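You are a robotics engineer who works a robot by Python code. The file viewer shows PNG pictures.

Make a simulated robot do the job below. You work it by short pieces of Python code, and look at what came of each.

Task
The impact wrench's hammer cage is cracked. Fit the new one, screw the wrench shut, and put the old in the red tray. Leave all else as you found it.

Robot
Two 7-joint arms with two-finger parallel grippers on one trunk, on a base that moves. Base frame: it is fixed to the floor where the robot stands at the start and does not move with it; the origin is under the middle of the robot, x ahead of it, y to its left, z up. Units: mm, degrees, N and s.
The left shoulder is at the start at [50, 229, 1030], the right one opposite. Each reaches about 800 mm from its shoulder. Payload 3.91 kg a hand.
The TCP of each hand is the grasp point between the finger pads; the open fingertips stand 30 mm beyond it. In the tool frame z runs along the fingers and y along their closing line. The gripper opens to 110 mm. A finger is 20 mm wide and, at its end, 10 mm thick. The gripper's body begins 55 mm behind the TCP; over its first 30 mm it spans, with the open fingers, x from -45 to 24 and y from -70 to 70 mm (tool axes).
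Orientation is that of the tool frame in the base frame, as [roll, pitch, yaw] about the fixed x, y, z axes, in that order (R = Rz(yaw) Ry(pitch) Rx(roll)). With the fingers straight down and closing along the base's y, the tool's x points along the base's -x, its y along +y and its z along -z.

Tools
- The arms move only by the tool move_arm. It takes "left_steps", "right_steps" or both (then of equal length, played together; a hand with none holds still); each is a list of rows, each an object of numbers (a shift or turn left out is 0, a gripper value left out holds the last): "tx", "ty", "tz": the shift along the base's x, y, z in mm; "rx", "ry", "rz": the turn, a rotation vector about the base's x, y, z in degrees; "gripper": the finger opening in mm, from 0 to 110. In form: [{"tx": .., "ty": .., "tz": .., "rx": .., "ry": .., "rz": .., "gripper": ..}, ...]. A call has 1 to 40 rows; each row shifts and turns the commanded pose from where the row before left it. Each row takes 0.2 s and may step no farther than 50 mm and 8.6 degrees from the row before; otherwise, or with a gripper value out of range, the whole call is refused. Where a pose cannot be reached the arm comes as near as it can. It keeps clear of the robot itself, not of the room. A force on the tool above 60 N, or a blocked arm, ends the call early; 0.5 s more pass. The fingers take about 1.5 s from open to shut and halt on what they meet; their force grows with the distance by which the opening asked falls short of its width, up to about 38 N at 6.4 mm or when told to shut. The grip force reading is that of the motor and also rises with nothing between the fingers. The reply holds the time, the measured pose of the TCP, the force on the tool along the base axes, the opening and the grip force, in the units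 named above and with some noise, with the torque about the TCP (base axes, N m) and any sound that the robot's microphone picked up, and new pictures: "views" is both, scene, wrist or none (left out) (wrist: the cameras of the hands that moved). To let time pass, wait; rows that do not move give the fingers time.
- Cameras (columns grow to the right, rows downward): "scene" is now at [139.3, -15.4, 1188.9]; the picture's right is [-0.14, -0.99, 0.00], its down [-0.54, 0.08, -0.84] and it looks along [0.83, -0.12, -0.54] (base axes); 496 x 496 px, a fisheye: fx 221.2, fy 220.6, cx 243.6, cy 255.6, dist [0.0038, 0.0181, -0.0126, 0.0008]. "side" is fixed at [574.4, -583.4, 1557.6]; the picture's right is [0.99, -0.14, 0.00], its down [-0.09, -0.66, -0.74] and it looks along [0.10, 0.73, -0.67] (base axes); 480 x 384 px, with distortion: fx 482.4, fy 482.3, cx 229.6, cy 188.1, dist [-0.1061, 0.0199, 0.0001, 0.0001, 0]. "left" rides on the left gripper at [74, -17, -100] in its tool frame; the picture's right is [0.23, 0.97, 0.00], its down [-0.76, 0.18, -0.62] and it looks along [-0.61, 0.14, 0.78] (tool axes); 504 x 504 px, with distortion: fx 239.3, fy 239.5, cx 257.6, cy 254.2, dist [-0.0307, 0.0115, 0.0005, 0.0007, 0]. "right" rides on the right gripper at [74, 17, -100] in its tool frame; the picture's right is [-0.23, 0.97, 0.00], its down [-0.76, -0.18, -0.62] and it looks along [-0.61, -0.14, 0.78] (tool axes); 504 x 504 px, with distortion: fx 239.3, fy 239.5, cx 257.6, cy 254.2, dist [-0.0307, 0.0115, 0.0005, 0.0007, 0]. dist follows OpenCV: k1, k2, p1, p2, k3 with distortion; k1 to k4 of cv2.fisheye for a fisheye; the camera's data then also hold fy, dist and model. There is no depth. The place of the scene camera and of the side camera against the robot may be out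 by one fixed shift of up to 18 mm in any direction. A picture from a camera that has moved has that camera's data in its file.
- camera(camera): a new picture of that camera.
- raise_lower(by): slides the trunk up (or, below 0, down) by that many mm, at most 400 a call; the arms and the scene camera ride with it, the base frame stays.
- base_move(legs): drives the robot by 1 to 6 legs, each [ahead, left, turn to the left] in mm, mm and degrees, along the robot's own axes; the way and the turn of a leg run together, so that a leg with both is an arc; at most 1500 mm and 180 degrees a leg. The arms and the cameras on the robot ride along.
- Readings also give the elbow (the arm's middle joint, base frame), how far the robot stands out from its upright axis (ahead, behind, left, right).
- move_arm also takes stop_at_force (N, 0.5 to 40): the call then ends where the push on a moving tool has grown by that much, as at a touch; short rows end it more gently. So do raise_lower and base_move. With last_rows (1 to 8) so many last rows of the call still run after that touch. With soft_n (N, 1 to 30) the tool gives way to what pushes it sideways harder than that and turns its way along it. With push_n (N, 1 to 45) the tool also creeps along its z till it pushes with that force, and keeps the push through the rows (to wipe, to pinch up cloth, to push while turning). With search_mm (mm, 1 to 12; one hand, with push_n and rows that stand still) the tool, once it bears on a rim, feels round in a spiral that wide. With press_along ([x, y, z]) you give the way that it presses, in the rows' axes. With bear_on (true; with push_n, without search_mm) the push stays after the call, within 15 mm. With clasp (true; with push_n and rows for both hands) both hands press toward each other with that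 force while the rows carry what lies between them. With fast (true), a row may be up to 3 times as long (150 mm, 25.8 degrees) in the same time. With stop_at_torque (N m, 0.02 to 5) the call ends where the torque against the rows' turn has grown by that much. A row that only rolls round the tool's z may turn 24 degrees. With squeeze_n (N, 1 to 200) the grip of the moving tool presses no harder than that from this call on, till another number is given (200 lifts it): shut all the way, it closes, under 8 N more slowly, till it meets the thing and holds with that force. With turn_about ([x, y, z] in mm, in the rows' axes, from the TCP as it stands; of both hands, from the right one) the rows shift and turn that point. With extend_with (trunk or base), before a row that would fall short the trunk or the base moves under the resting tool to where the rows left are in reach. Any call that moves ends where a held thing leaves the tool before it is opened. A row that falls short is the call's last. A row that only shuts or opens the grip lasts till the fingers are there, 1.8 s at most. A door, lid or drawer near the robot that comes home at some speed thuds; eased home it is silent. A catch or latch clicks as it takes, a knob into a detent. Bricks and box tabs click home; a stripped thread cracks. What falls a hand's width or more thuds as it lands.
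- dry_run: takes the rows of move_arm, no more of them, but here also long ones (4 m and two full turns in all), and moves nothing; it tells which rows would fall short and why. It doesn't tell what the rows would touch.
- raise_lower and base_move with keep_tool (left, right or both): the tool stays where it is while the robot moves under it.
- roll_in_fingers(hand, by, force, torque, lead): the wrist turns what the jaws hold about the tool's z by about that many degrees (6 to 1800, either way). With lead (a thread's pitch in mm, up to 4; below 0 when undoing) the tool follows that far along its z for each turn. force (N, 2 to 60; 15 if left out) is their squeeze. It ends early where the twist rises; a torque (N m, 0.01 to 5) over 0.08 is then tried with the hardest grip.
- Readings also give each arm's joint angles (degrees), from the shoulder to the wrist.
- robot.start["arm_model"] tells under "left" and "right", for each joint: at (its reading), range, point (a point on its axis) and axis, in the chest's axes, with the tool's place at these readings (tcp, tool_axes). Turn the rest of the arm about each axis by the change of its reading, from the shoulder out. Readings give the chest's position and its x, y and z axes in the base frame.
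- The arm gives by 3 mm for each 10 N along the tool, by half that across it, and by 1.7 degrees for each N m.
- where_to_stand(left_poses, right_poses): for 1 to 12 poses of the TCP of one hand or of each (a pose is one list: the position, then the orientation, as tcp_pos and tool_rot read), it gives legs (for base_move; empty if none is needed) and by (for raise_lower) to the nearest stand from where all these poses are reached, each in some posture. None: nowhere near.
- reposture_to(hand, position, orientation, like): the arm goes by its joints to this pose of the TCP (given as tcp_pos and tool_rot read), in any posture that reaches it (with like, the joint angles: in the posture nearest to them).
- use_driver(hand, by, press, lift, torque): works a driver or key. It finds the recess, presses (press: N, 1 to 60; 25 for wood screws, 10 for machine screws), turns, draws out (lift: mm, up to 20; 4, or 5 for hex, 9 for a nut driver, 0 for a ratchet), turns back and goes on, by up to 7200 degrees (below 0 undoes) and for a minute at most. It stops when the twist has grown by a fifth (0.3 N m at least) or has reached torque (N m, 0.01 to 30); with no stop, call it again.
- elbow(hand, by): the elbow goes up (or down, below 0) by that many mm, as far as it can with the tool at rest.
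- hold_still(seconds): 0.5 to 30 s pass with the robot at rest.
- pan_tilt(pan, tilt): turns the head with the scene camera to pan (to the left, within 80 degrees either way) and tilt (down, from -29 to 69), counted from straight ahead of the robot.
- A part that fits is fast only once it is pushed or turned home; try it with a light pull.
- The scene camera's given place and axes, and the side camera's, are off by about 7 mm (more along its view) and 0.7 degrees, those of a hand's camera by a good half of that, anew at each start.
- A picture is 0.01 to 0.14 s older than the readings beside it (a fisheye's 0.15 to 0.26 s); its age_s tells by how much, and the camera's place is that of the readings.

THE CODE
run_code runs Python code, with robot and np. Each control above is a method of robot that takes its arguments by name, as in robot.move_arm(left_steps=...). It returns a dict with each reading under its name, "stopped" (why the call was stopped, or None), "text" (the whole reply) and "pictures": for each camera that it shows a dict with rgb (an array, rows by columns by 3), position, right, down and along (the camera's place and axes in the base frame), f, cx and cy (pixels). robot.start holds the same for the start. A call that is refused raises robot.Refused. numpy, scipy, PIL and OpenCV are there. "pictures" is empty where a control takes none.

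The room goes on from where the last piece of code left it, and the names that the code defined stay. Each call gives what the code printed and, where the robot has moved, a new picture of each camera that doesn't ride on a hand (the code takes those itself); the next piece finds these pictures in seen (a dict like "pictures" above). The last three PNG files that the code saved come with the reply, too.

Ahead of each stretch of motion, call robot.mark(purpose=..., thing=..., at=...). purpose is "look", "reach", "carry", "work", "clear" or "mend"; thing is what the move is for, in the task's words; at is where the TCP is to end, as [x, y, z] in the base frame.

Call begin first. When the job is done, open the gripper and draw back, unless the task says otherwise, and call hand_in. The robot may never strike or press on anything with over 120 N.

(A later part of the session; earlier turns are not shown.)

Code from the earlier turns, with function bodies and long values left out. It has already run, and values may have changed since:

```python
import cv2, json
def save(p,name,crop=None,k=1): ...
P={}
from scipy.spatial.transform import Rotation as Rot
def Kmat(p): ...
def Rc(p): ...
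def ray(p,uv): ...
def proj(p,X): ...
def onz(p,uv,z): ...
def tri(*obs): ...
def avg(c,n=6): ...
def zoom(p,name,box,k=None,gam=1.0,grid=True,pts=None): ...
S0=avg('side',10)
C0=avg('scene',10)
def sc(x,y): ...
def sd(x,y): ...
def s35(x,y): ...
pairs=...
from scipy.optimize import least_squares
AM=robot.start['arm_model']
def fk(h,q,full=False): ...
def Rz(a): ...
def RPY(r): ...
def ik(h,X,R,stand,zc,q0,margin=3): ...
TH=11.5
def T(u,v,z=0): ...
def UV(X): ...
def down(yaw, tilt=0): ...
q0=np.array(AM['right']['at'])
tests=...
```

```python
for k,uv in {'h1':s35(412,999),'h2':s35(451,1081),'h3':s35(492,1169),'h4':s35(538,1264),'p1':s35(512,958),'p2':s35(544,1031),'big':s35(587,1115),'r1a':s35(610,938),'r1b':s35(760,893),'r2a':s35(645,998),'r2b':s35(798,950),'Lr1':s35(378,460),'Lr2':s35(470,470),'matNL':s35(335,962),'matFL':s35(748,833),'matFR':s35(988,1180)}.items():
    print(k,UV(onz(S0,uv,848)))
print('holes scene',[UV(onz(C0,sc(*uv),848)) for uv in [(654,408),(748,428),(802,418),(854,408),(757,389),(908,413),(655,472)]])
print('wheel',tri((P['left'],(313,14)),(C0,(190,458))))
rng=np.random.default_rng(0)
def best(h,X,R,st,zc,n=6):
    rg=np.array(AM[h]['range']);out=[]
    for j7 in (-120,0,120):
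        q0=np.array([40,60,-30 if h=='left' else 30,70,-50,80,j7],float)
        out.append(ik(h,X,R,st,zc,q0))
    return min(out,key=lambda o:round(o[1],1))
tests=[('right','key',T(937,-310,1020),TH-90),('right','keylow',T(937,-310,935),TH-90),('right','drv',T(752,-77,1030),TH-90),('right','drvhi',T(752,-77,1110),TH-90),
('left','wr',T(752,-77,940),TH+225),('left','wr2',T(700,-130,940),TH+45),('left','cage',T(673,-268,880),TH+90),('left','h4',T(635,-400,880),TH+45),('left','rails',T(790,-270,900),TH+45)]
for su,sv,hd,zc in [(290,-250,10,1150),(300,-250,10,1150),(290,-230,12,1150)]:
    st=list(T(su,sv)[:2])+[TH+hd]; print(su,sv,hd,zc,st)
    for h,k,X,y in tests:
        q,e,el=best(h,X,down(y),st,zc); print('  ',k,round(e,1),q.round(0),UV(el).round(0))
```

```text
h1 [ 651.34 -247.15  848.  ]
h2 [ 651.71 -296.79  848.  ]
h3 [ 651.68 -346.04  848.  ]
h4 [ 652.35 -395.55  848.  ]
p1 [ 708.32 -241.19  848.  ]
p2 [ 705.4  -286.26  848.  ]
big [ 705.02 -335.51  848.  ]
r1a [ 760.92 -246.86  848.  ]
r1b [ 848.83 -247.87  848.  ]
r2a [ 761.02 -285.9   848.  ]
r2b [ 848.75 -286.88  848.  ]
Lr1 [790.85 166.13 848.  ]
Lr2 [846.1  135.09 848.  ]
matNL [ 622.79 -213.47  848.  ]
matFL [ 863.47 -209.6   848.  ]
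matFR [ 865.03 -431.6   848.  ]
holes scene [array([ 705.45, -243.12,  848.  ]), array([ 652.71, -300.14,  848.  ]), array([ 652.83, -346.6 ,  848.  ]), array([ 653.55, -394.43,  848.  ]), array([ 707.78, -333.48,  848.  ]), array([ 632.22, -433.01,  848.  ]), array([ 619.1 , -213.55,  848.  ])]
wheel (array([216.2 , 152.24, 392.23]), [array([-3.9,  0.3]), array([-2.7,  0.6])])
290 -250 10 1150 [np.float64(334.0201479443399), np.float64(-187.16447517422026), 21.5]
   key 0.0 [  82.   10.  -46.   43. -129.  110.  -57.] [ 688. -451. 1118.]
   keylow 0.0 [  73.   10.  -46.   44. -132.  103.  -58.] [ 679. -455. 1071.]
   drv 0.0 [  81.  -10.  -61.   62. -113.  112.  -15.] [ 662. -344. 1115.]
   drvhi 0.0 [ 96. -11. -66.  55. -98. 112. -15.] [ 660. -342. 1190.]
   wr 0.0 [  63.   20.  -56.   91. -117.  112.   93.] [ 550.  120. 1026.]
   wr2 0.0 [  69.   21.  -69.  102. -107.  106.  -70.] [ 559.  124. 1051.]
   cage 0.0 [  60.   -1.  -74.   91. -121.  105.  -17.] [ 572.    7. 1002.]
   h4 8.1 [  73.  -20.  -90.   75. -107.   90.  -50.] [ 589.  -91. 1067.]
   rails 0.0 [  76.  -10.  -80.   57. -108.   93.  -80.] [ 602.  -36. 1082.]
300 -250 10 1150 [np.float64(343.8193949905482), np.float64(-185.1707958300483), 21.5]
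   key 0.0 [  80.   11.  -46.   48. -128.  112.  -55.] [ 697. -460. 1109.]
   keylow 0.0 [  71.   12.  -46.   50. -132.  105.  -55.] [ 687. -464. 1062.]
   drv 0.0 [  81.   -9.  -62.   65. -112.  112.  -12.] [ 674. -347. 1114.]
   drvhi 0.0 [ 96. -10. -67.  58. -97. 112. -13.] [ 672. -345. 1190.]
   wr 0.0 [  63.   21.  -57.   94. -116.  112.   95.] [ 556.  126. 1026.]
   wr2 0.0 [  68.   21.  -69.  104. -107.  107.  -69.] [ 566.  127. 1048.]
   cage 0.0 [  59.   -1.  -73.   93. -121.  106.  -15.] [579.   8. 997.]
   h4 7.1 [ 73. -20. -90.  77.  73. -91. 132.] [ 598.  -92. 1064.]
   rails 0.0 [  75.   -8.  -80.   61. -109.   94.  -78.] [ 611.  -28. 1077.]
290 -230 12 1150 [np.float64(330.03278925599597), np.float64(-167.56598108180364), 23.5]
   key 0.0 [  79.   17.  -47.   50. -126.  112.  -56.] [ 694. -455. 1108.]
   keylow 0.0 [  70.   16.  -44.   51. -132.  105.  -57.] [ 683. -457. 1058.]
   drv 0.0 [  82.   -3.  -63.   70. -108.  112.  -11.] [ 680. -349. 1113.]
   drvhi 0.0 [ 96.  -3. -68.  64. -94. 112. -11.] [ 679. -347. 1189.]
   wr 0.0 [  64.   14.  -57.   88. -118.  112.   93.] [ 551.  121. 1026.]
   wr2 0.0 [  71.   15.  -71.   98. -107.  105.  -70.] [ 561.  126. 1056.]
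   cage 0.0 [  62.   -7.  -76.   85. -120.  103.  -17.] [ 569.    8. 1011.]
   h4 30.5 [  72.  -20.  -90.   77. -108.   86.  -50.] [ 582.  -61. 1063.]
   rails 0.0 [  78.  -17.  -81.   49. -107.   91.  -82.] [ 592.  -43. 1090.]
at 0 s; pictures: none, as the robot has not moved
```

```python
def rod(a,t):
    K=np.array([[0,-a[2],a[1]],[a[2],0,-a[0]],[-a[1],a[0],0]]);return np.eye(3)+np.sin(t)*K+(1-np.cos(t))*K@K
AX={h:[np.array(a)/np.linalg.norm(a) for a in AM[h]['axis']] for h in AM}
def fkj(h,q):
    m=AM[h];R=np.eye(3);t=np.zeros(3);A=[];Pp=[]
    for i in range(7):
        a=AX[h][i];p=np.array(m['point'][i]);A.append(R@a);Pp.append(R@p+t)
        Ri=rod(a,np.radians(q[i]-m['at'][i]));t=t+R@(p-Ri@p);R=R@Ri
    X=R@np.array(m['tcp'])+t;A=np.array(A);Pp=np.array(Pp)
    return X,R@np.array(m['tool_axes']).T,np.r_[np.cross(A,X-Pp).T,200*A.T],Pp
def ik2(h,X,R,st,zc,q0,margin=5,it=60):
    Rb=Rz(st[2]);Xc=Rb.T@(np.array(X)-[st[0],st[1],zc]);Rt=Rb.T@R
    rg=np.array(AM[h]['range'])+[margin,-margin];q=np.clip(np.array(q0,float),rg[:,0],rg[:,1])
    for i in range(it):
        x,r,J,Pp=fkj(h,q);e=np.r_[Xc-x,200*cv2.Rodrigues(Rt@r.T)[0].ravel()]
        if np.linalg.norm(e)<.3:break
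        w=np.ones(7)
        for _ in range(3):
            Jw=J*w;dq=np.degrees(Jw.T@np.linalg.solve(Jw@Jw.T+100*np.eye(6),e))
            bad=((q<=rg[:,0])&(dq<0))|((q>=rg[:,1])&(dq>0))
            if not bad.any():break
            w[bad]=0
        q=np.clip(q+dq*min(1,20/np.abs(dq).max()),rg[:,0],rg[:,1])
    return q,np.linalg.norm(e),Rb@Pp[3]+[st[0],st[1],zc]
def best(h,X,R,st,zc):
    o=[]
    for j7 in (-100,100):
        q0=[90,25,-70,85,-80,95,j7] if h=='left' else [60,40,-40,70,-100,95,j7]
        r=ik2(h,X,R,st,zc,q0);o.append(r)
        if r[1]<.5:return r
    return min(o,key=lambda r:r[1])
tests=[('right','key',T(937,-310,1020),TH-90),('right','keylow',T(937,-310,935),TH-90),('right','drv',T(752,-77,1030),TH-90),('right','drvhi',T(752,-77,1080),TH-90),
('left','wr',T(752,-77,940),TH+225),('left','wrhi',T(725,-104,1080),TH+90),('left','h4',T(652,-395,880),TH+45),('left','h4hi',T(652,-395,950),TH+45),('left','rails',T(810,-267,900),TH+45)]
for zc in (1150,1220):
 for su in (280,300):
  for sv in (-260,-290,-320):
   for hd in (5,10,15,20):
    st=list(T(su,sv)[:2])+[TH+hd]
    es={k:round(float(best(h,X,down(y),st,zc)[1])) for h,k,X,y in tests}
    print(su,sv,hd,zc,{k:v for k,v in es.items() if v>0})
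```

```text
280 -260 5 1150 {'key': 3, 'keylow': 1, 'drvhi': 2}
280 -260 10 1150 {'h4': 19, 'h4hi': 17}
280 -260 15 1150 {'h4': 62, 'h4hi': 66, 'rails': 8}
280 -260 20 1150 {'h4': 104, 'h4hi': 93, 'rails': 39}
280 -290 5 1150 {'key': 10, 'keylow': 8, 'drv': 25, 'drvhi': 31}
280 -290 10 1150 {}
280 -290 15 1150 {'h4': 18, 'h4hi': 18}
280 -290 20 1150 {'h4': 63, 'h4hi': 47, 'rails': 25}
280 -320 5 1150 {'key': 17, 'keylow': 16, 'drv': 59, 'drvhi': 58}
280 -320 10 1150 {'key': 2, 'keylow': 1, 'drv': 25, 'drvhi': 26}
280 -320 15 1150 {}
280 -320 20 1150 {'h4': 18, 'h4hi': 18, 'rails': 3}
300 -260 5 1150 {}
300 -260 10 1150 {'h4': 7, 'h4hi': 8}
300 -260 15 1150 {'h4': 61, 'h4hi': 56}
300 -260 20 1150 {'h4': 99, 'h4hi': 86, 'rails': 36}
300 -290 5 1150 {'drv': 22, 'drvhi': 25}
300 -290 10 1150 {}
300 -290 15 1150 {'h4': 5, 'h4hi': 6}
300 -290 20 1150 {'h4': 57, 'h4hi': 59, 'rails': 5}
300 -320 5 1150 {'key': 4, 'keylow': 2, 'drv': 55, 'drvhi': 44}
300 -320 10 1150 {'drv': 17, 'drvhi': 21}
300 -320 15 1150 {}
300 -320 20 1150 {'h4': 4, 'h4hi': 4}
280 -260 5 1220 {'key': 1, 'keylow': 6}
280 -260 10 1220 {'h4': 27, 'h4hi': 19}
280 -260 15 1220 {'h4': 72, 'h4hi': 62, 'rails': 22}
280 -260 20 1220 {'h4': 112, 'h4hi': 104, 'rails': 54}
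280 -290 5 1220 {'key': 8, 'keylow': 14, 'drv': 24, 'drvhi': 27}
280 -290 10 1220 {}
280 -290 15 1220 {'h4': 24, 'h4hi': 18, 'rails': 1}
280 -290 20 1220 {'h4': 70, 'h4hi': 63, 'rails': 33}
280 -320 5 1220 {'key': 15, 'keylow': 21, 'drv': 57, 'drvhi': 47}
280 -320 10 1220 {'keylow': 8, 'drv': 21, 'drvhi': 23}
280 -320 15 1220 {}
280 -320 20 1220 {'h4': 22, 'h4hi': 18, 'rails': 10}
300 -260 5 1220 {}
300 -260 10 1220 {'h4': 9, 'h4hi': 7}
300 -260 15 1220 {'h4': 61, 'h4hi': 61, 'rails': 3}
300 -260 20 1220 {'h4': 103, 'h4hi': 99, 'rails': 41}
300 -290 5 1220 {'drv': 21, 'drvhi': 22}
300 -290 10 1220 {}
300 -290 15 1220 {'h4': 5, 'h4hi': 5}
300 -290 20 1220 {'h4': 59, 'h4hi': 57, 'rails': 15}
300 -320 5 1220 {'key': 2, 'keylow': 7, 'drv': 53, 'drvhi': 40}
300 -320 10 1220 {'drv': 10, 'drvhi': 13}
300 -320 15 1220 {}
300 -320 20 1220 {'h4': 3, 'h4hi': 4}
at 0 s; pictures: none, as the robot has not moved
```

```python
def scan(h,sus,svs,hds,zcs):
  s=1 if h=='left' else -1
  tests=[('key',T(937,-310,1020),down(TH+90*s)),('keylow',T(937,-310,935),down(TH+90*s)),('drv',T(752,-77,1050),down(TH+90*s)),('drv2',T(698,-131,1050),down(TH+90*s)),
  ('wr',T(698,-131,940),down(TH+45)),('wr2',T(752,-77,940),down(TH+225)),('wr3',T(698,-77,940),down(TH-45)),('wr4',T(752,-131,940),down(TH+135)),('h4',T(652,-395,880),down(TH+135*s)),('h1',T(652,-247,880),down(TH+135*s)),('rails',T(810,-267,900),down(TH+90*s)),
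  ('tray',T(1180,-235,875),RPY([180,-35,TH+10]))]
  for zc in zcs:
   for su in sus:
    for sv in svs:
     for hd in hds:
      st=list(T(su,sv)[:2])+[TH+hd]
      es={k:round(float(best(h,X,R,st,zc)[1])) for k,X,R in tests}
      print(h,su,sv,hd,zc,{k:v for k,v in es.items() if v>0})
scan('left',(290,),(-250,-320,-390),(-15,-30,-45),(1150,))
scan('right',(290,),(-60,-130,-200),(15,30,45),(1150,))
```

```text
left 290 -250 -15 1150 {'tray': 98}
left 290 -250 -30 1150 {'tray': 161}
code7:24: RuntimeWarning: divide by zero encountered in scalar divide
  q=np.clip(q+dq*min(1,20/np.abs(dq).max()),rg[:,0],rg[:,1])
left 290 -250 -45 1150 {'drv2': 17, 'wr': 29, 'wr3': 25, 'h1': 23}
left 290 -320 -15 1150 {'tray': 83}
left 290 -320 -30 1150 {'wr3': 5, 'h1': 8, 'tray': 30}
left 290 -320 -45 1150 {'drv2': 10, 'wr': 22, 'wr3': 26, 'h1': 45}
left 290 -390 -15 1150 {'tray': 90}
left 290 -390 -30 1150 {'h1': 22, 'tray': 110}
left 290 -390 -45 1150 {'wr': 6, 'wr3': 27, 'h4': 19, 'h1': 50}
right 290 -60 15 1150 {'tray': 68}
right 290 -60 30 1150 {'h1': 23, 'tray': 22}
right 290 -60 45 1150 {'drv2': 12, 'wr': 23, 'wr3': 9, 'h1': 43}
right 290 -130 15 1150 {'tray': 74}
right 290 -130 30 1150 {'h4': 10, 'h1': 18, 'tray': 23}
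right 290 -130 45 1150 {'wr': 4, 'h4': 16, 'h1': 51}
right 290 -200 15 1150 {'tray': 85}
right 290 -200 30 1150 {'h4': 23, 'tray': 31}
right 290 -200 45 1150 {'h4': 42, 'h1': 38}
at 0 s; pictures: none, as the robot has not moved
```

```python
# shelf front edge: rays of the left camera, right camera and scene camera, solve for height where lines agree
for z in (100,150,200,250,300):
    print(z,'L',[UV(onz(P['left'],uv,z))[0].round() for uv in [(20,157.5),(150,159),(300,161)]],'R',[UV(onz(P['right'],uv,z))[0].round() for uv in [(200,227),(300,181),(420,128)]],'C',[UV(onz(C0,uv,z))[0].round() for uv in [(152,384),(250,360)]],'S',UV(onz(S0,s35(172,990),z)).round())
zoom(C0,'sc.png',(130,340,330,496),k=5,gam=.7)
```

```text
100 L [np.float64(682.0), np.float64(676.0), np.float64(666.0)] R [np.float64(704.0), np.float64(687.0), np.float64(676.0)] C [np.float64(707.0), np.float64(712.0)] S [639. 307. 100.]
150 L [np.float64(666.0), np.float64(660.0), np.float64(651.0)] R [np.float64(682.0), np.float64(665.0), np.float64(654.0)] C [np.float64(680.0), np.float64(686.0)] S [632. 273. 150.]
200 L [np.float64(650.0), np.float64(644.0), np.float64(636.0)] R [np.float64(659.0), np.float64(643.0), np.float64(633.0)] C [np.float64(654.0), np.float64(659.0)] S [626. 239. 200.]
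250 L [np.float64(634.0), np.float64(629.0), np.float64(621.0)] R [np.float64(636.0), np.float64(621.0), np.float64(612.0)] C [np.float64(628.0), np.float64(632.0)] S [619. 205. 250.]
300 L [np.float64(618.0), np.float64(613.0), np.float64(605.0)] R [np.float64(614.0), np.float64(600.0), np.float64(591.0)] C [np.float64(601.0), np.float64(606.0)] S [613. 171. 300.]
at 0 s; pictures: sc.png
```

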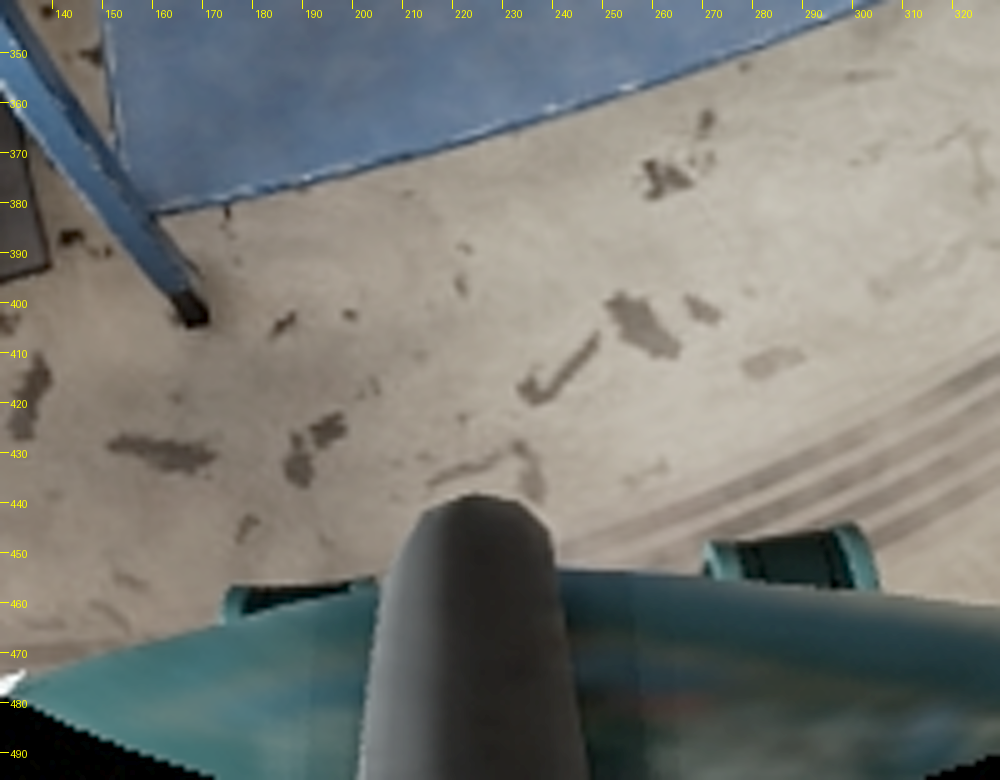

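```python
LAST={}
def show(r,h='left'):
    LAST.update({k:v for k,v in r.items() if k not in('pictures',)})
    print('stop:',r['stopped'],'| t',r.get('clock'),'| pos',r.get(h+'_tcp_pos'),'uv',UV(r[h+'_tcp_pos']).round(1),'rot',r.get(h+'_tool_rot'),'F',r.get(h+'_ft_force'),'Tq',r.get(h+'_torque'),'w',r.get(h+'_gripper_width'),'gf',r.get(h+'_grip_force'),'q',r.get(h+'_joint angles'))
    for l in r['text'].split('\n'):
        if not any(l.startswith(s) for s in ('clock','left_','right_','trunk travel','robot x','stands out','chest','head pan')): print('  >',l)
goal=T(285,-320)[:2]; th=np.radians(TH-17-0.1)
d=Rz(-0.1)[:2,:2]@(goal-[0.2,-4.3])
V=np.array([[np.sin(th),-(1-np.cos(th))],[1-np.cos(th),np.sin(th)]])/th
a,l=np.linalg.solve(V,d); print(goal,a,l,np.degrees(th))
robot.mark(purpose='reach',thing='hex key',at=[750,-220,1187])
r=robot.raise_lower(by=120); show(r)
r=robot.base_move(legs=[[float(a),float(l),float(np.degrees(th))]]); show(r); print(r['text'])
r=robot.pan_tilt(pan=25,tilt=48); show(r)
L1=avg('left',6); zoom(L1,'l.png',(0,0,504,504),k=2)
```

```text
[ 343.08 -256.76] 354.5290500520722 -236.11807348325453 -5.6
stop: None | t 2.1 | pos [410.4, 77.0, 1184.9] uv [ 417.5   -6.4 1184.9] rot [-180.0, 0.0, -179.9] F [-0.1, 0.6, -0.5] Tq [-0.02, -0.02, -0.02] w 110.0 gf 0.0 q [112.6, 24.5, -77.4, 92.3, -67.2, 110.0, -105.6]
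stop: None | t 4.6 | pos [766.9, -221.8, 1185.6] uv [ 707.3 -370.2 1185.6] rot [180.0, 0.0, 174.6] F [-0.4, -0.4, 0.6] Tq [0.02, 0.03, 0.03] w 110.0 gf 0.0 q [112.7, 24.4, -77.4, 92.2, -67.1, 110.1, -105.7]
clock: 4.6
left_tcp_pos: [766.9, -221.8, 1185.6]
left_tool_rot: [180.0, 0.0, 174.6]
left_ft_force: [-0.4, -0.4, 0.6]
left_torque: [0.02, 0.03, 0.03]
left_gripper_width: 110.0
left_grip_force: 0.0
left_joint angles: [112.7, 24.4, -77.4, 92.2, -67.1, 110.1, -105.7]
left_elbow: [698.5, 50.1, 1268.5]
right_tcp_pos: [702.6, -586.3, 1133.0]
right_tool_rot: [180.0, -0.1, 174.6]
right_ft_force: [0.0, -0.8, -0.7]
right_torque: [0.03, 0.04, 0.01]
right_gripper_width: 110.1
right_grip_force: 0.0
right_joint angles: [-18.7, 129.2, 33.2, 110.9, -52.4, 84.8, -142.9]
right_elbow: [436.0, -730.5, 1340.0]
trunk travel left (down, up): [-370.0, 133.0]
robot x, y, heading: [352.2, -256.7, -5.7]
stands out: [456.0, 295.0, 404.0, 538.0]
chest position: [351.8, -258.5, 1148.9]
chest axes: [[0.9954, -0.0954, -0.0013], [0.0954, 0.9954, 0.0008], [0.0012, -0.0009, 1.0]]
head pan, tilt: [-8.0, 33.0]
stop: None | t 6.0 | pos [766.1, -220.0, 1185.6] uv [ 706.9 -368.3 1185.6] rot [180.0, 0.1, 174.6] F [-0.3, -0.2, 0.1] Tq [0.01, -0.02, 0.03] w 110.0 gf 0.1 q [112.7, 24.5, -77.3, 92.3, -67.2, 110.1, -105.7]
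at 6 s; pictures: scene, side, l.png
```

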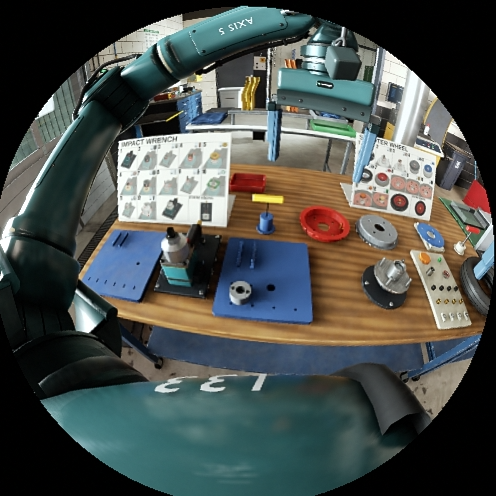

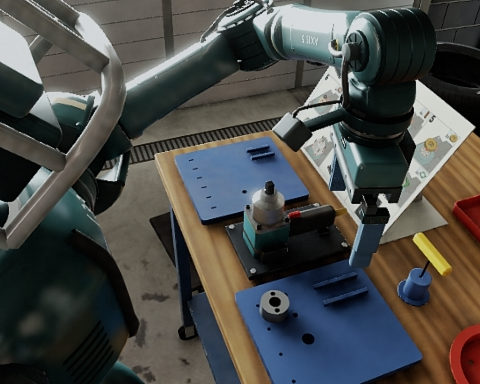

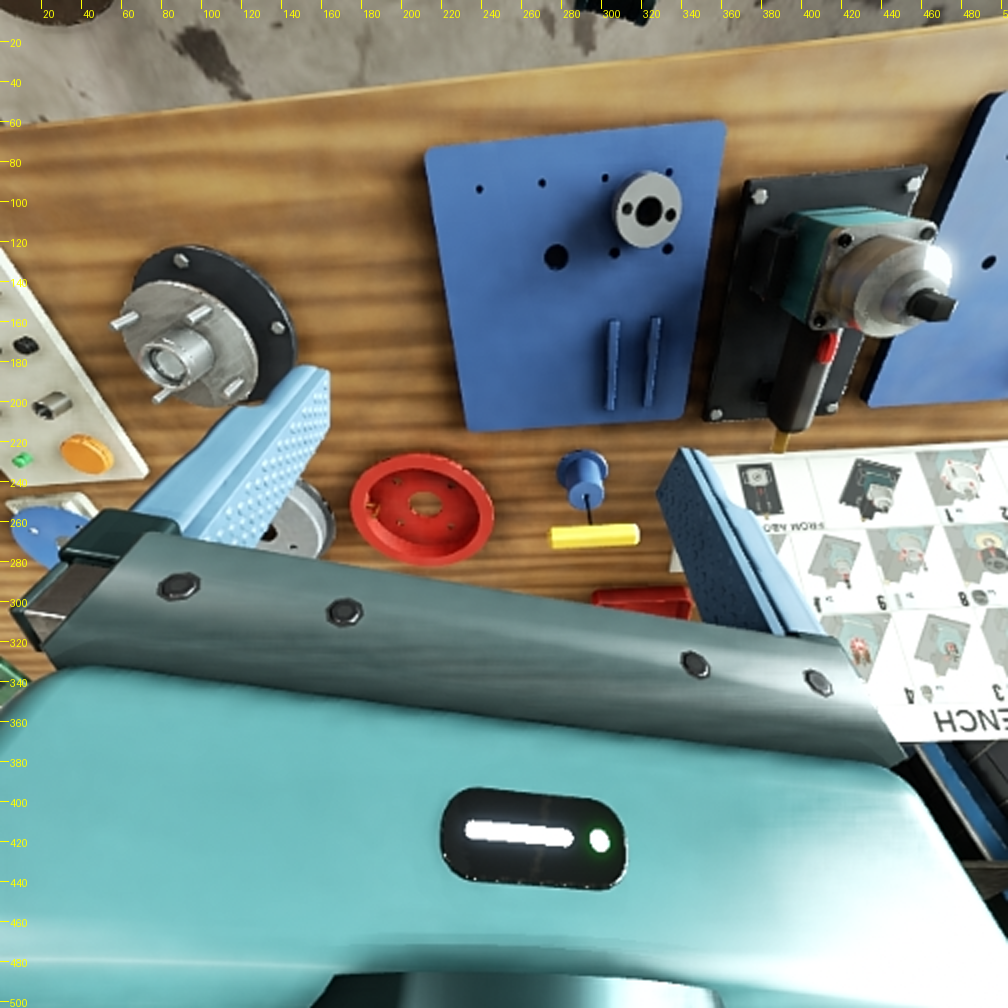

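```python
r=robot.camera(camera='left'); print(r.keys()); print(r['text'])
ps=[robot.camera(camera='left') for i in range(8)]
for r in ps: p=r['pictures']['left']; print(r.get('clock'),p['position'],p['along']*100,p['right']*100,r.get('left_tcp_pos'))
C1=avg('scene',8)
zoom(L1,'l.png',(350,70,490,230),k=7)
zoom(L1,'l2.png',(215,70,365,290),k=5)
zoom(C1,'sc.png',(110,125,330,330),k=5)
```

```text
dict_keys(['stopped', 'text', 'taken', 'pictures'])
taken
None [ 691.7 -229.4 1285.2] [ 61.79   8.48 -78.17] [-13.55  99.07   0.03] None
None [ 691.7 -229.4 1285.2] [ 61.79   8.48 -78.17] [-13.55  99.07   0.03] None
None [ 691.7 -229.4 1285.2] [ 61.79   8.48 -78.17] [-13.55  99.07   0.03] None
None [ 691.7 -229.4 1285.2] [ 61.79   8.48 -78.17] [-13.55  99.07   0.03] None
None [ 691.7 -229.4 1285.2] [ 61.79   8.48 -78.17] [-13.55  99.07   0.03] None
None [ 691.7 -229.4 1285.2] [ 61.79   8.48 -78.17] [-13.55  99.07   0.03] None
None [ 691.7 -229.4 1285.2] [ 61.79   8.48 -78.17] [-13.55  99.07   0.03] None
None [ 691.7 -229.4 1285.2] [ 61.79   8.48 -78.17] [-13.55  99.07   0.03] None
at 6 s; pictures: l.png, l2.png, sc.png
```

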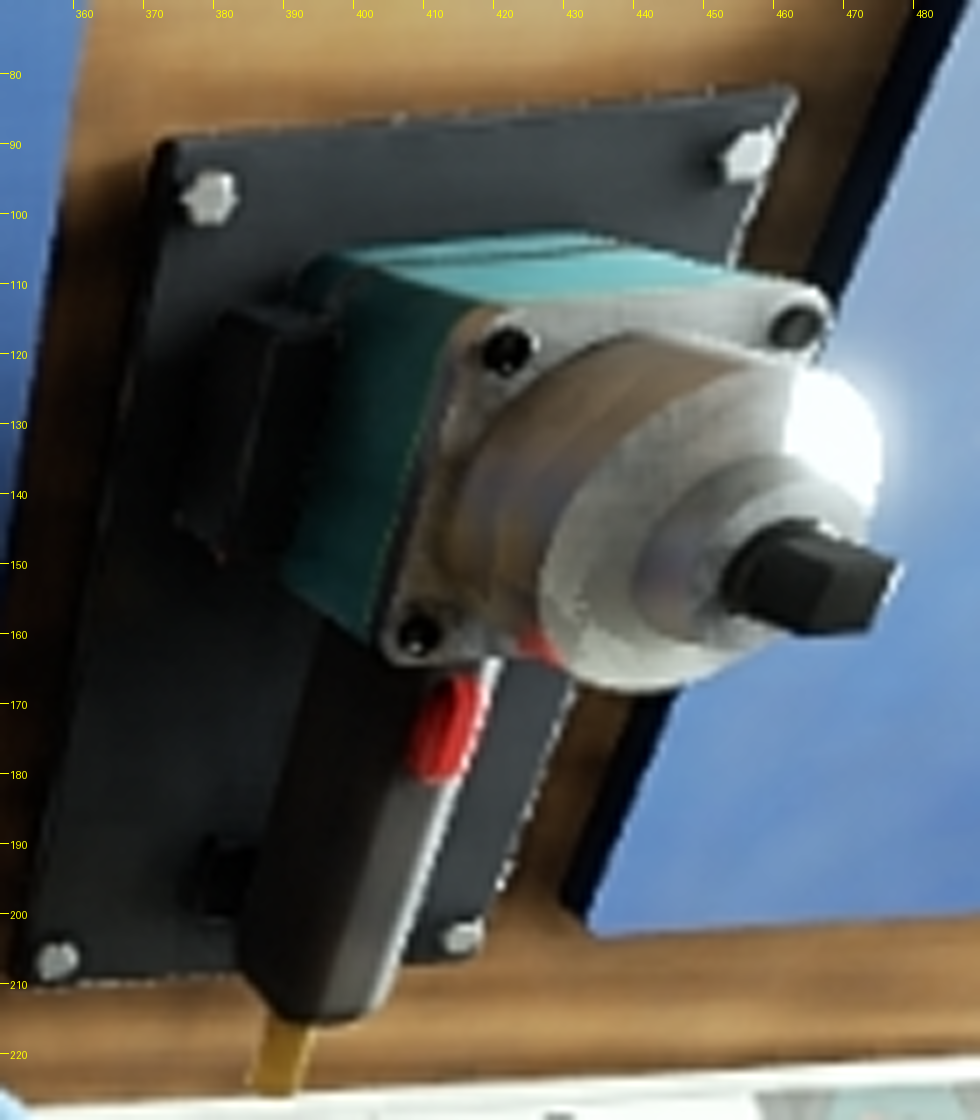

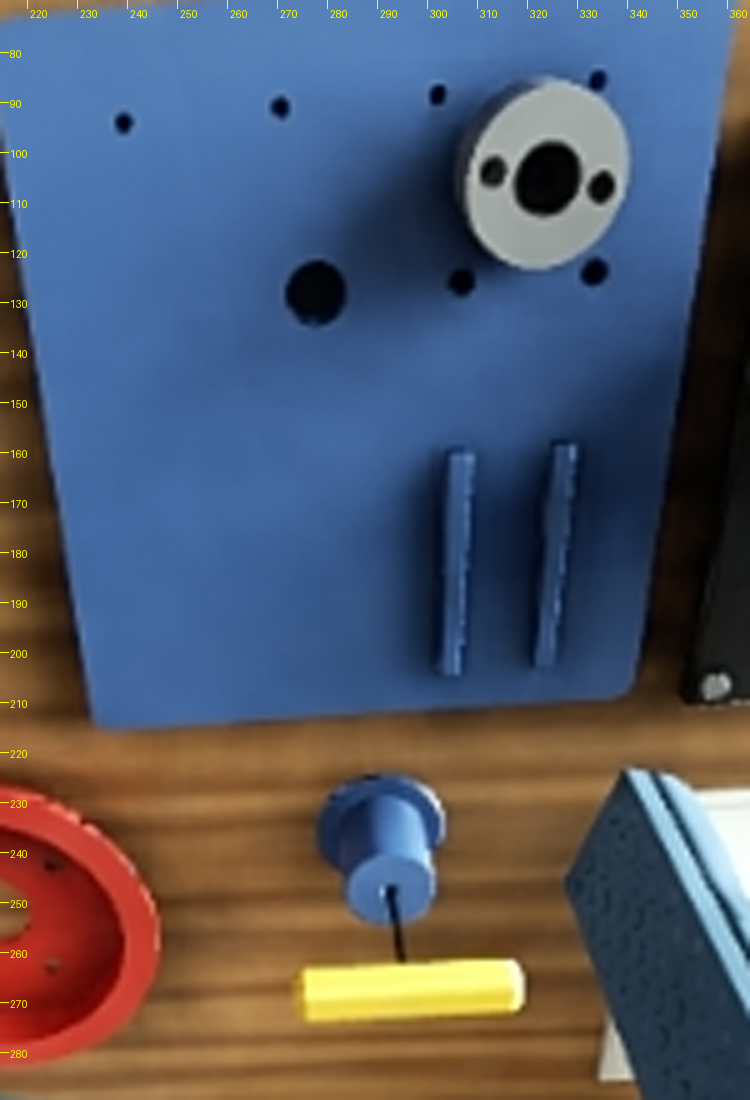

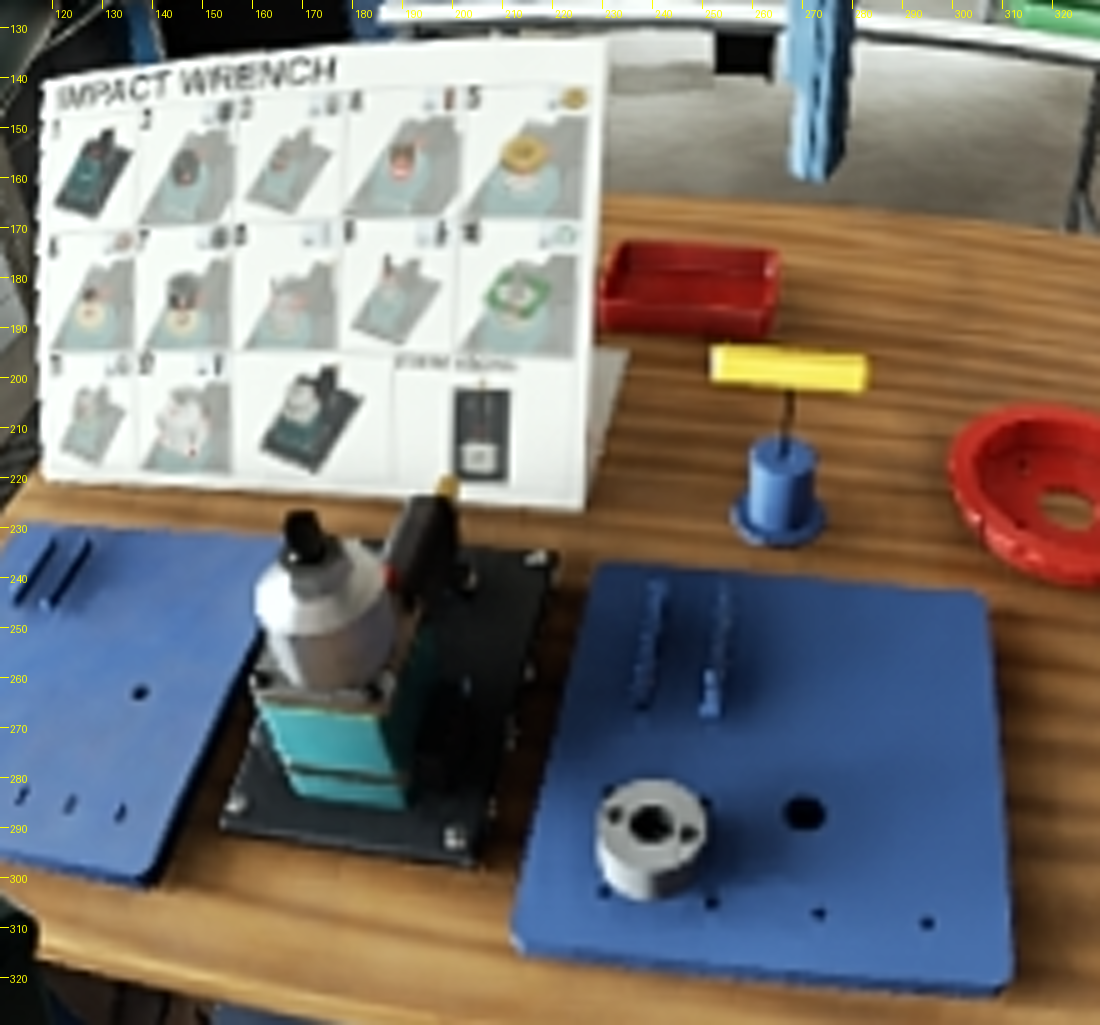

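```python
def zp(x0,y0,k): return lambda x,y:(x0+x/k-.5,y0+y/k-.5)
a=zp(350,70,7);b=zp(215,70,5);c=zp(110,125,5)
M={'anviltop':[(L1,a(860,595)),(C1,c(301,521)),(S0,sd(383,95))],
'sNR':[(L1,a(510,350)),(C1,c(373,684)),(S0,sd(311,398))],
'sNL':[(L1,a(800,325)),(C1,c(264,680)),(S0,sd(231,255))],
'sFR':[(L1,a(422,634)),(S0,sd(504,346))],
'cage':[(L1,b(548,178)),(C1,c(651,824)),(S0,sd(419,922))],
'big':[(L1,b(316,293)),(C1,c(804,813)),(S0,s35(587,1115))],
'h4':[(L1,b(124,123)),(C1,c(927,923)),(S0,s35(538,1264))],
'h2':[(L1,b(438,95)),(C1,c(712,902)),(S0,s35(451,1081))],
'shaftbase':[(L1,b(391,888)),(C1,c(786,453)),(S0,s35(984,899))],
'bar':[(L1,b(410,990)),(C1,c(789,368)),(S0,s35(1022,818))],
'barL':[(L1,b(518,985)),(C1,c(713,363)),(S0,s35(972,762))],
'barR':[(L1,b(301,995)),(C1,c(867,374)),(S0,s35(1072,876))]}
for k,o in M.items():
    X,e=tri(*o);print(k,X,UV(X),e)
zoom(L1,'l.png',(100,160,400,330),k=4,pts=None)
```

```text
anviltop [732.48  27.86 999.46] [ 723.33 -118.74  999.46] [array([ 1.9, -4. ]), array([-1.2, -1.1]), array([2.6, 1.4])]
sNR [711.89  -5.24 929.9 ] [ 696.55 -147.06  929.9 ] [array([ 2.1, -3.9]), array([-0.6, -0.1]), array([2.9, 0.5])]
sNL [700.16  48.85 926.91] [695.85 -91.72 926.91] [array([ 2.5, -4.1]), array([-1.3, -1. ]), array([2.8, 1.7])]
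sFR [763.79   5.91 930.86] [ 749.64 -146.49  930.86] [array([ 2.2, -2.8]), array([2.4, 0.2])]
cage [ 718.63 -127.98  876.17] [ 678.69 -268.69  876.17] [array([-0.2, -4. ]), array([-1.1, -0.1]), array([ 3.4, -0.3])]
big [ 763.42 -187.85  849.6 ] [ 710.64 -336.28  849.6 ] [array([-0.9, -3.3]), array([-1. ,  0.3]), array([ 3.4, -1.1])]
h4 [ 724.98 -255.75  845.91] [ 659.43 -395.15  845.91] [array([-1.7, -3.9]), array([-1.4,  0.5]), array([ 3.9, -1.1])]
h2 [ 704.18 -161.21  848.85] [ 657.91 -298.37  848.85] [array([-0.7, -4.3]), array([-1.3,  0.2]), array([ 3.8, -0.6])]
shaftbase [ 978.58 -118.48  885.86] [ 935.31 -311.2   885.86] [array([-1.1, -0.2]), array([-0.2,  0.6]), array([ 0.3, -1.6])]
bar [ 983.13 -115.59  943.2 ] [ 940.35 -309.27  943.2 ] [array([-0.6, -0.5]), array([-0.1,  0.3]), array([ 0.5, -1.2])]
barL [976.62 -74.   940.37] [ 942.26 -267.23  940.37] [array([-0.5, -0.8]), array([0.2, 0.5]), array([ 0.7, -1.7])]
barR [ 986.86 -157.86  948.53] [ 935.57 -351.43  948.53] [array([-0.8, -0.4]), array([-0.4, -0. ]), array([ 0.3, -0.5])]
at 6 s; pictures: l.png
```

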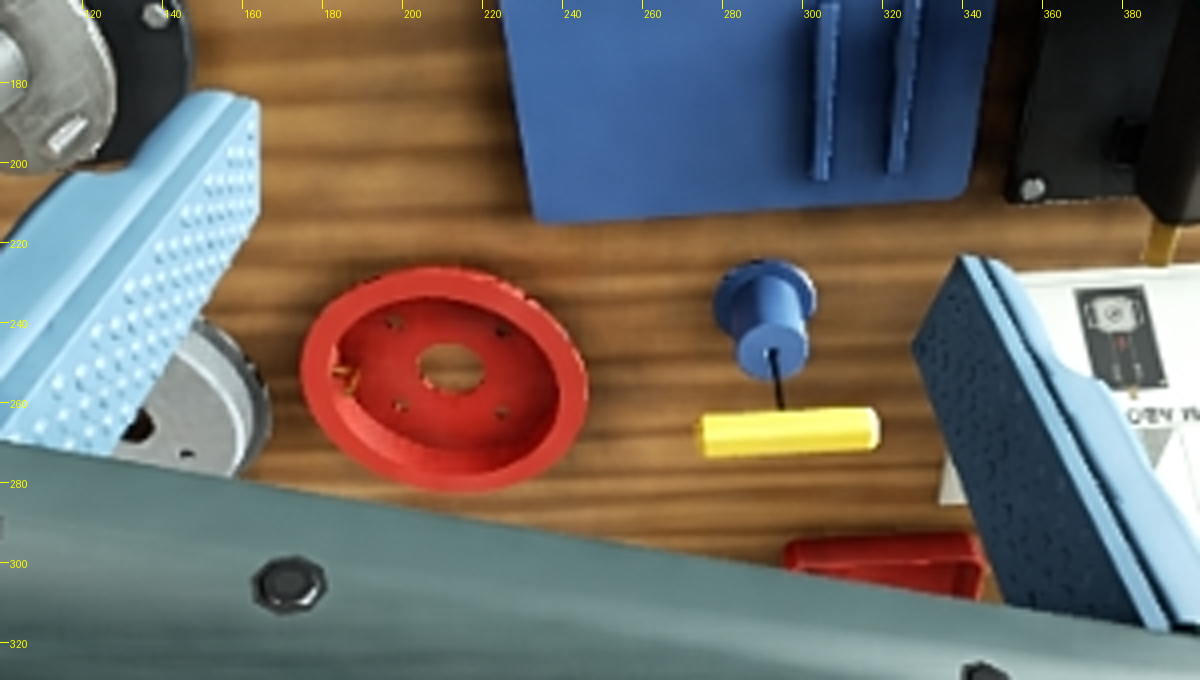

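```python
from scipy.spatial.transform import Slerp
PAIRS=[]
MT=np.array([73.6,-16.6,-99.4]); MR=Rc(L1)@RPY([180,0.05,174.6])  # rows: cam axes in tool frame (provisional)
def toolpose(p):
    R=Rc(p).T@MR; return p['position']-R@MT,R
def now(h='left'):
    return toolpose(robot.camera(camera='left')['pictures']['left'])
def rows_to(wps,start=None,step=40,astep=7.5,blend=25,ease=True):
    # wps: list of (pos,R,grip or None)
    p0,R0=start if start is not None else now()
    ps=[np.array(p0,float)];Rs=[R0];gs=[None]
    for p,R,g in wps:
        ps.append(np.array(p,float) if p is not None else ps[-1]);Rs.append(R if R is not None else Rs[-1]);gs.append(g)
    # dense samples in 'row time'
    Pd=[ps[0]];Rd=[Rs[0]];Gd=[None];dt=.05
    for i in range(1,len(ps)):
        rv=Rot.from_matrix(Rs[i]@Rs[i-1].T).as_rotvec()
        n=max(np.linalg.norm(ps[i]-ps[i-1])/step,np.degrees(np.linalg.norm(rv))/astep,.2);m=int(np.ceil(n/dt))
        for j in range(1,m+1):
            Pd.append(ps[i-1]+(ps[i]-ps[i-1])*j/m);Rd.append(Rot.from_rotvec(rv*j/m).as_matrix()@Rs[i-1]);Gd.append(gs[i])
    Pd=np.array(Pd);N=len(Pd)-1
    w=int((1.2 if ease else 0)/dt)  # moving mean: eases the ends, rounds corners
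    n=int(np.ceil((N+w)*dt));out=[];pp,RR=Pd[0],Rd[0]
    for k in range(1,n+1):
        e=(N+w)*k/n;idx=np.clip(np.round(np.arange(e-w,e+.5)).astype(int),0,N)
        p=Pd[idx].mean(0);R=Rot.from_matrix(np.array([Rd[i] for i in idx])).mean().as_matrix()
        d=p-pp;rv=np.degrees(Rot.from_matrix(R@RR.T).as_rotvec())
        row=dict(zip(['tx','ty','tz','rx','ry','rz'],[round(float(v),3) for v in np.r_[d,rv]]))
        g=Gd[int(idx[len(idx)//2])]
        if g is not None: row['gripper']=float(g)
        out.append(row);pp,RR=p,R
    return out
def mv(rows,**k):
    r=None
    for i in range(0,len(rows),40):
        r=robot.move_arm(left_steps=rows[i:i+40],**k)
        if r['stopped']:break
    show(r)
    p=robot.camera(camera='left')['pictures']['left'];PAIRS.append((np.array(r['left_tcp_pos']),RPY(r['left_tool_rot']),p))
    X,R=toolpose(p);print('   cam-derived',X,UV(X),Rot.from_matrix(R).as_euler('xyz',degrees=True))
    return r
def go(wps,step=40,astep=7.5,ease=True,dry=False,**k):
    rows=rows_to(wps,step=step,astep=astep,ease=ease)
    if dry: print(len(rows),robot.dry_run(left_steps=rows[:40])['text']);return
    return mv(rows,**k)
def mark(p,t,at): robot.mark(purpose=p,thing=t,at=[float(v) for v in at])
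tgt=T(938,-310,1030)
go([(tgt,down(TH+90),60)],dry=True)
mark('reach','hex key',tgt)
go([(tgt,down(TH+90),60)])
L2=avg('left',6); zoom(L2,'l.png',(0,0,504,504),k=2)
```

```text
16 every row is in reach
stop: None | t 9.7 | pos [979.0, -117.8, 1028.9] uv [ 935.9 -310.6 1028.9] rot [-179.9, -0.1, -78.5] F [0.8, 0.2, 0.6] Tq [0.03, -0.02, -0.01] w 60.4 gf 0.1 q [102.6, 21.7, -103.1, 51.7, -75.7, 90.7, -44.3]
  > left joints allow a turn about the tool's z of: [120.0, -220.0]
   cam-derived [ 979.12 -117.42 1029.99] [ 936.06 -310.27 1029.99] [-179.9     0.02  -78.49]
at 10 s; pictures: scene, side, l.png
```

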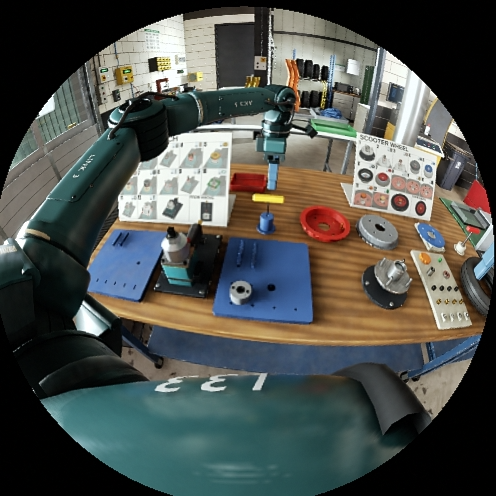

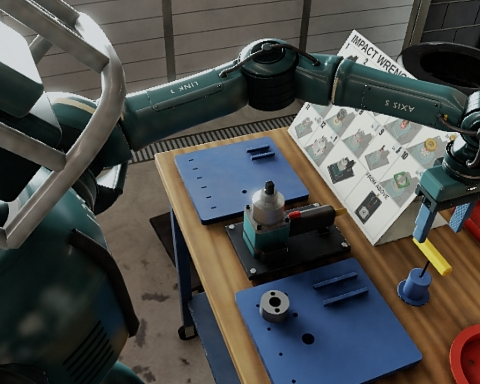

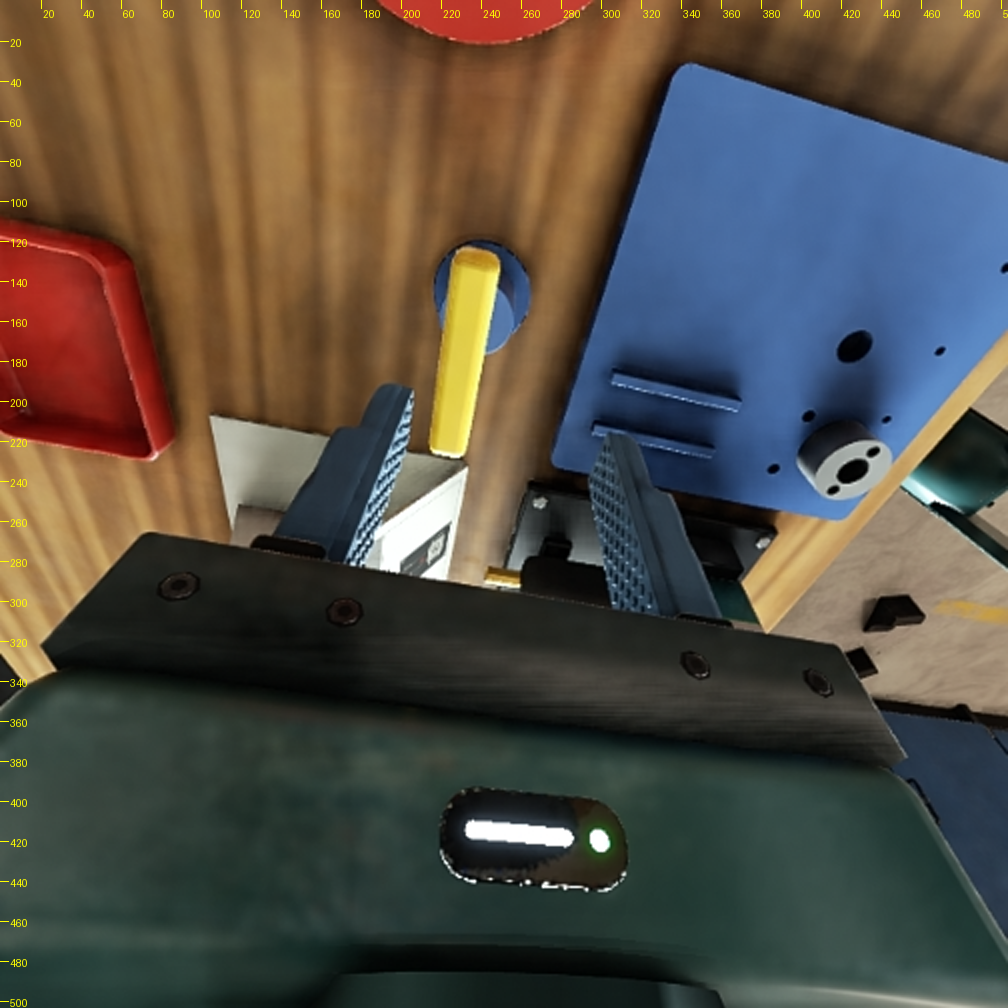

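```python
def blob(p,uv,r=4,sign=-1,it=3):
    g=p['rgb'].astype(float).sum(2)/3*sign; u,v=uv
    for _ in range(it):
        x0,x1=int(max(0,u-r-2)),int(min(g.shape[1],u+r+3));y0,y1=int(max(0,v-r-2)),int(min(g.shape[0],v+r+3))
        yy,xx=np.mgrid[y0:y1,x0:x1];d=np.hypot(xx-u,yy-v);w=g[y0:y1,x0:x1]
        bg=np.median(w[(d>r-.3)&(d<r+1.5)]);pk=w[d<r].max()
        m=np.clip(((w-bg)/(pk-bg)-.25)/.5,0,1)*(d<=r)
        u,v=(m*xx).sum()/m.sum(),(m*yy).sum()/m.sum()
    return np.array([u,v])
ft=lambda p,pts:proj(p,toolpose(p)[0]+np.array(pts)@toolpose(p)[1].T)
zoom(L2,'l.png',(160,110,340,290),k=6,pts=ft(L2,[[x,y,z] for x in(-10,10) for y in (-30,30) for z in (30,0)]))
zoom(L1,'l2.png',(130,170,370,280),k=5,pts=ft(L1,[[x,y,z] for x in(-10,10) for y in (-55,55) for z in (30,0)]))
zoom(L2,'l3.png',(340,110,504,290),k=6)
```

```text
at 10 s; pictures: l.png, l2.png, l3.png
```

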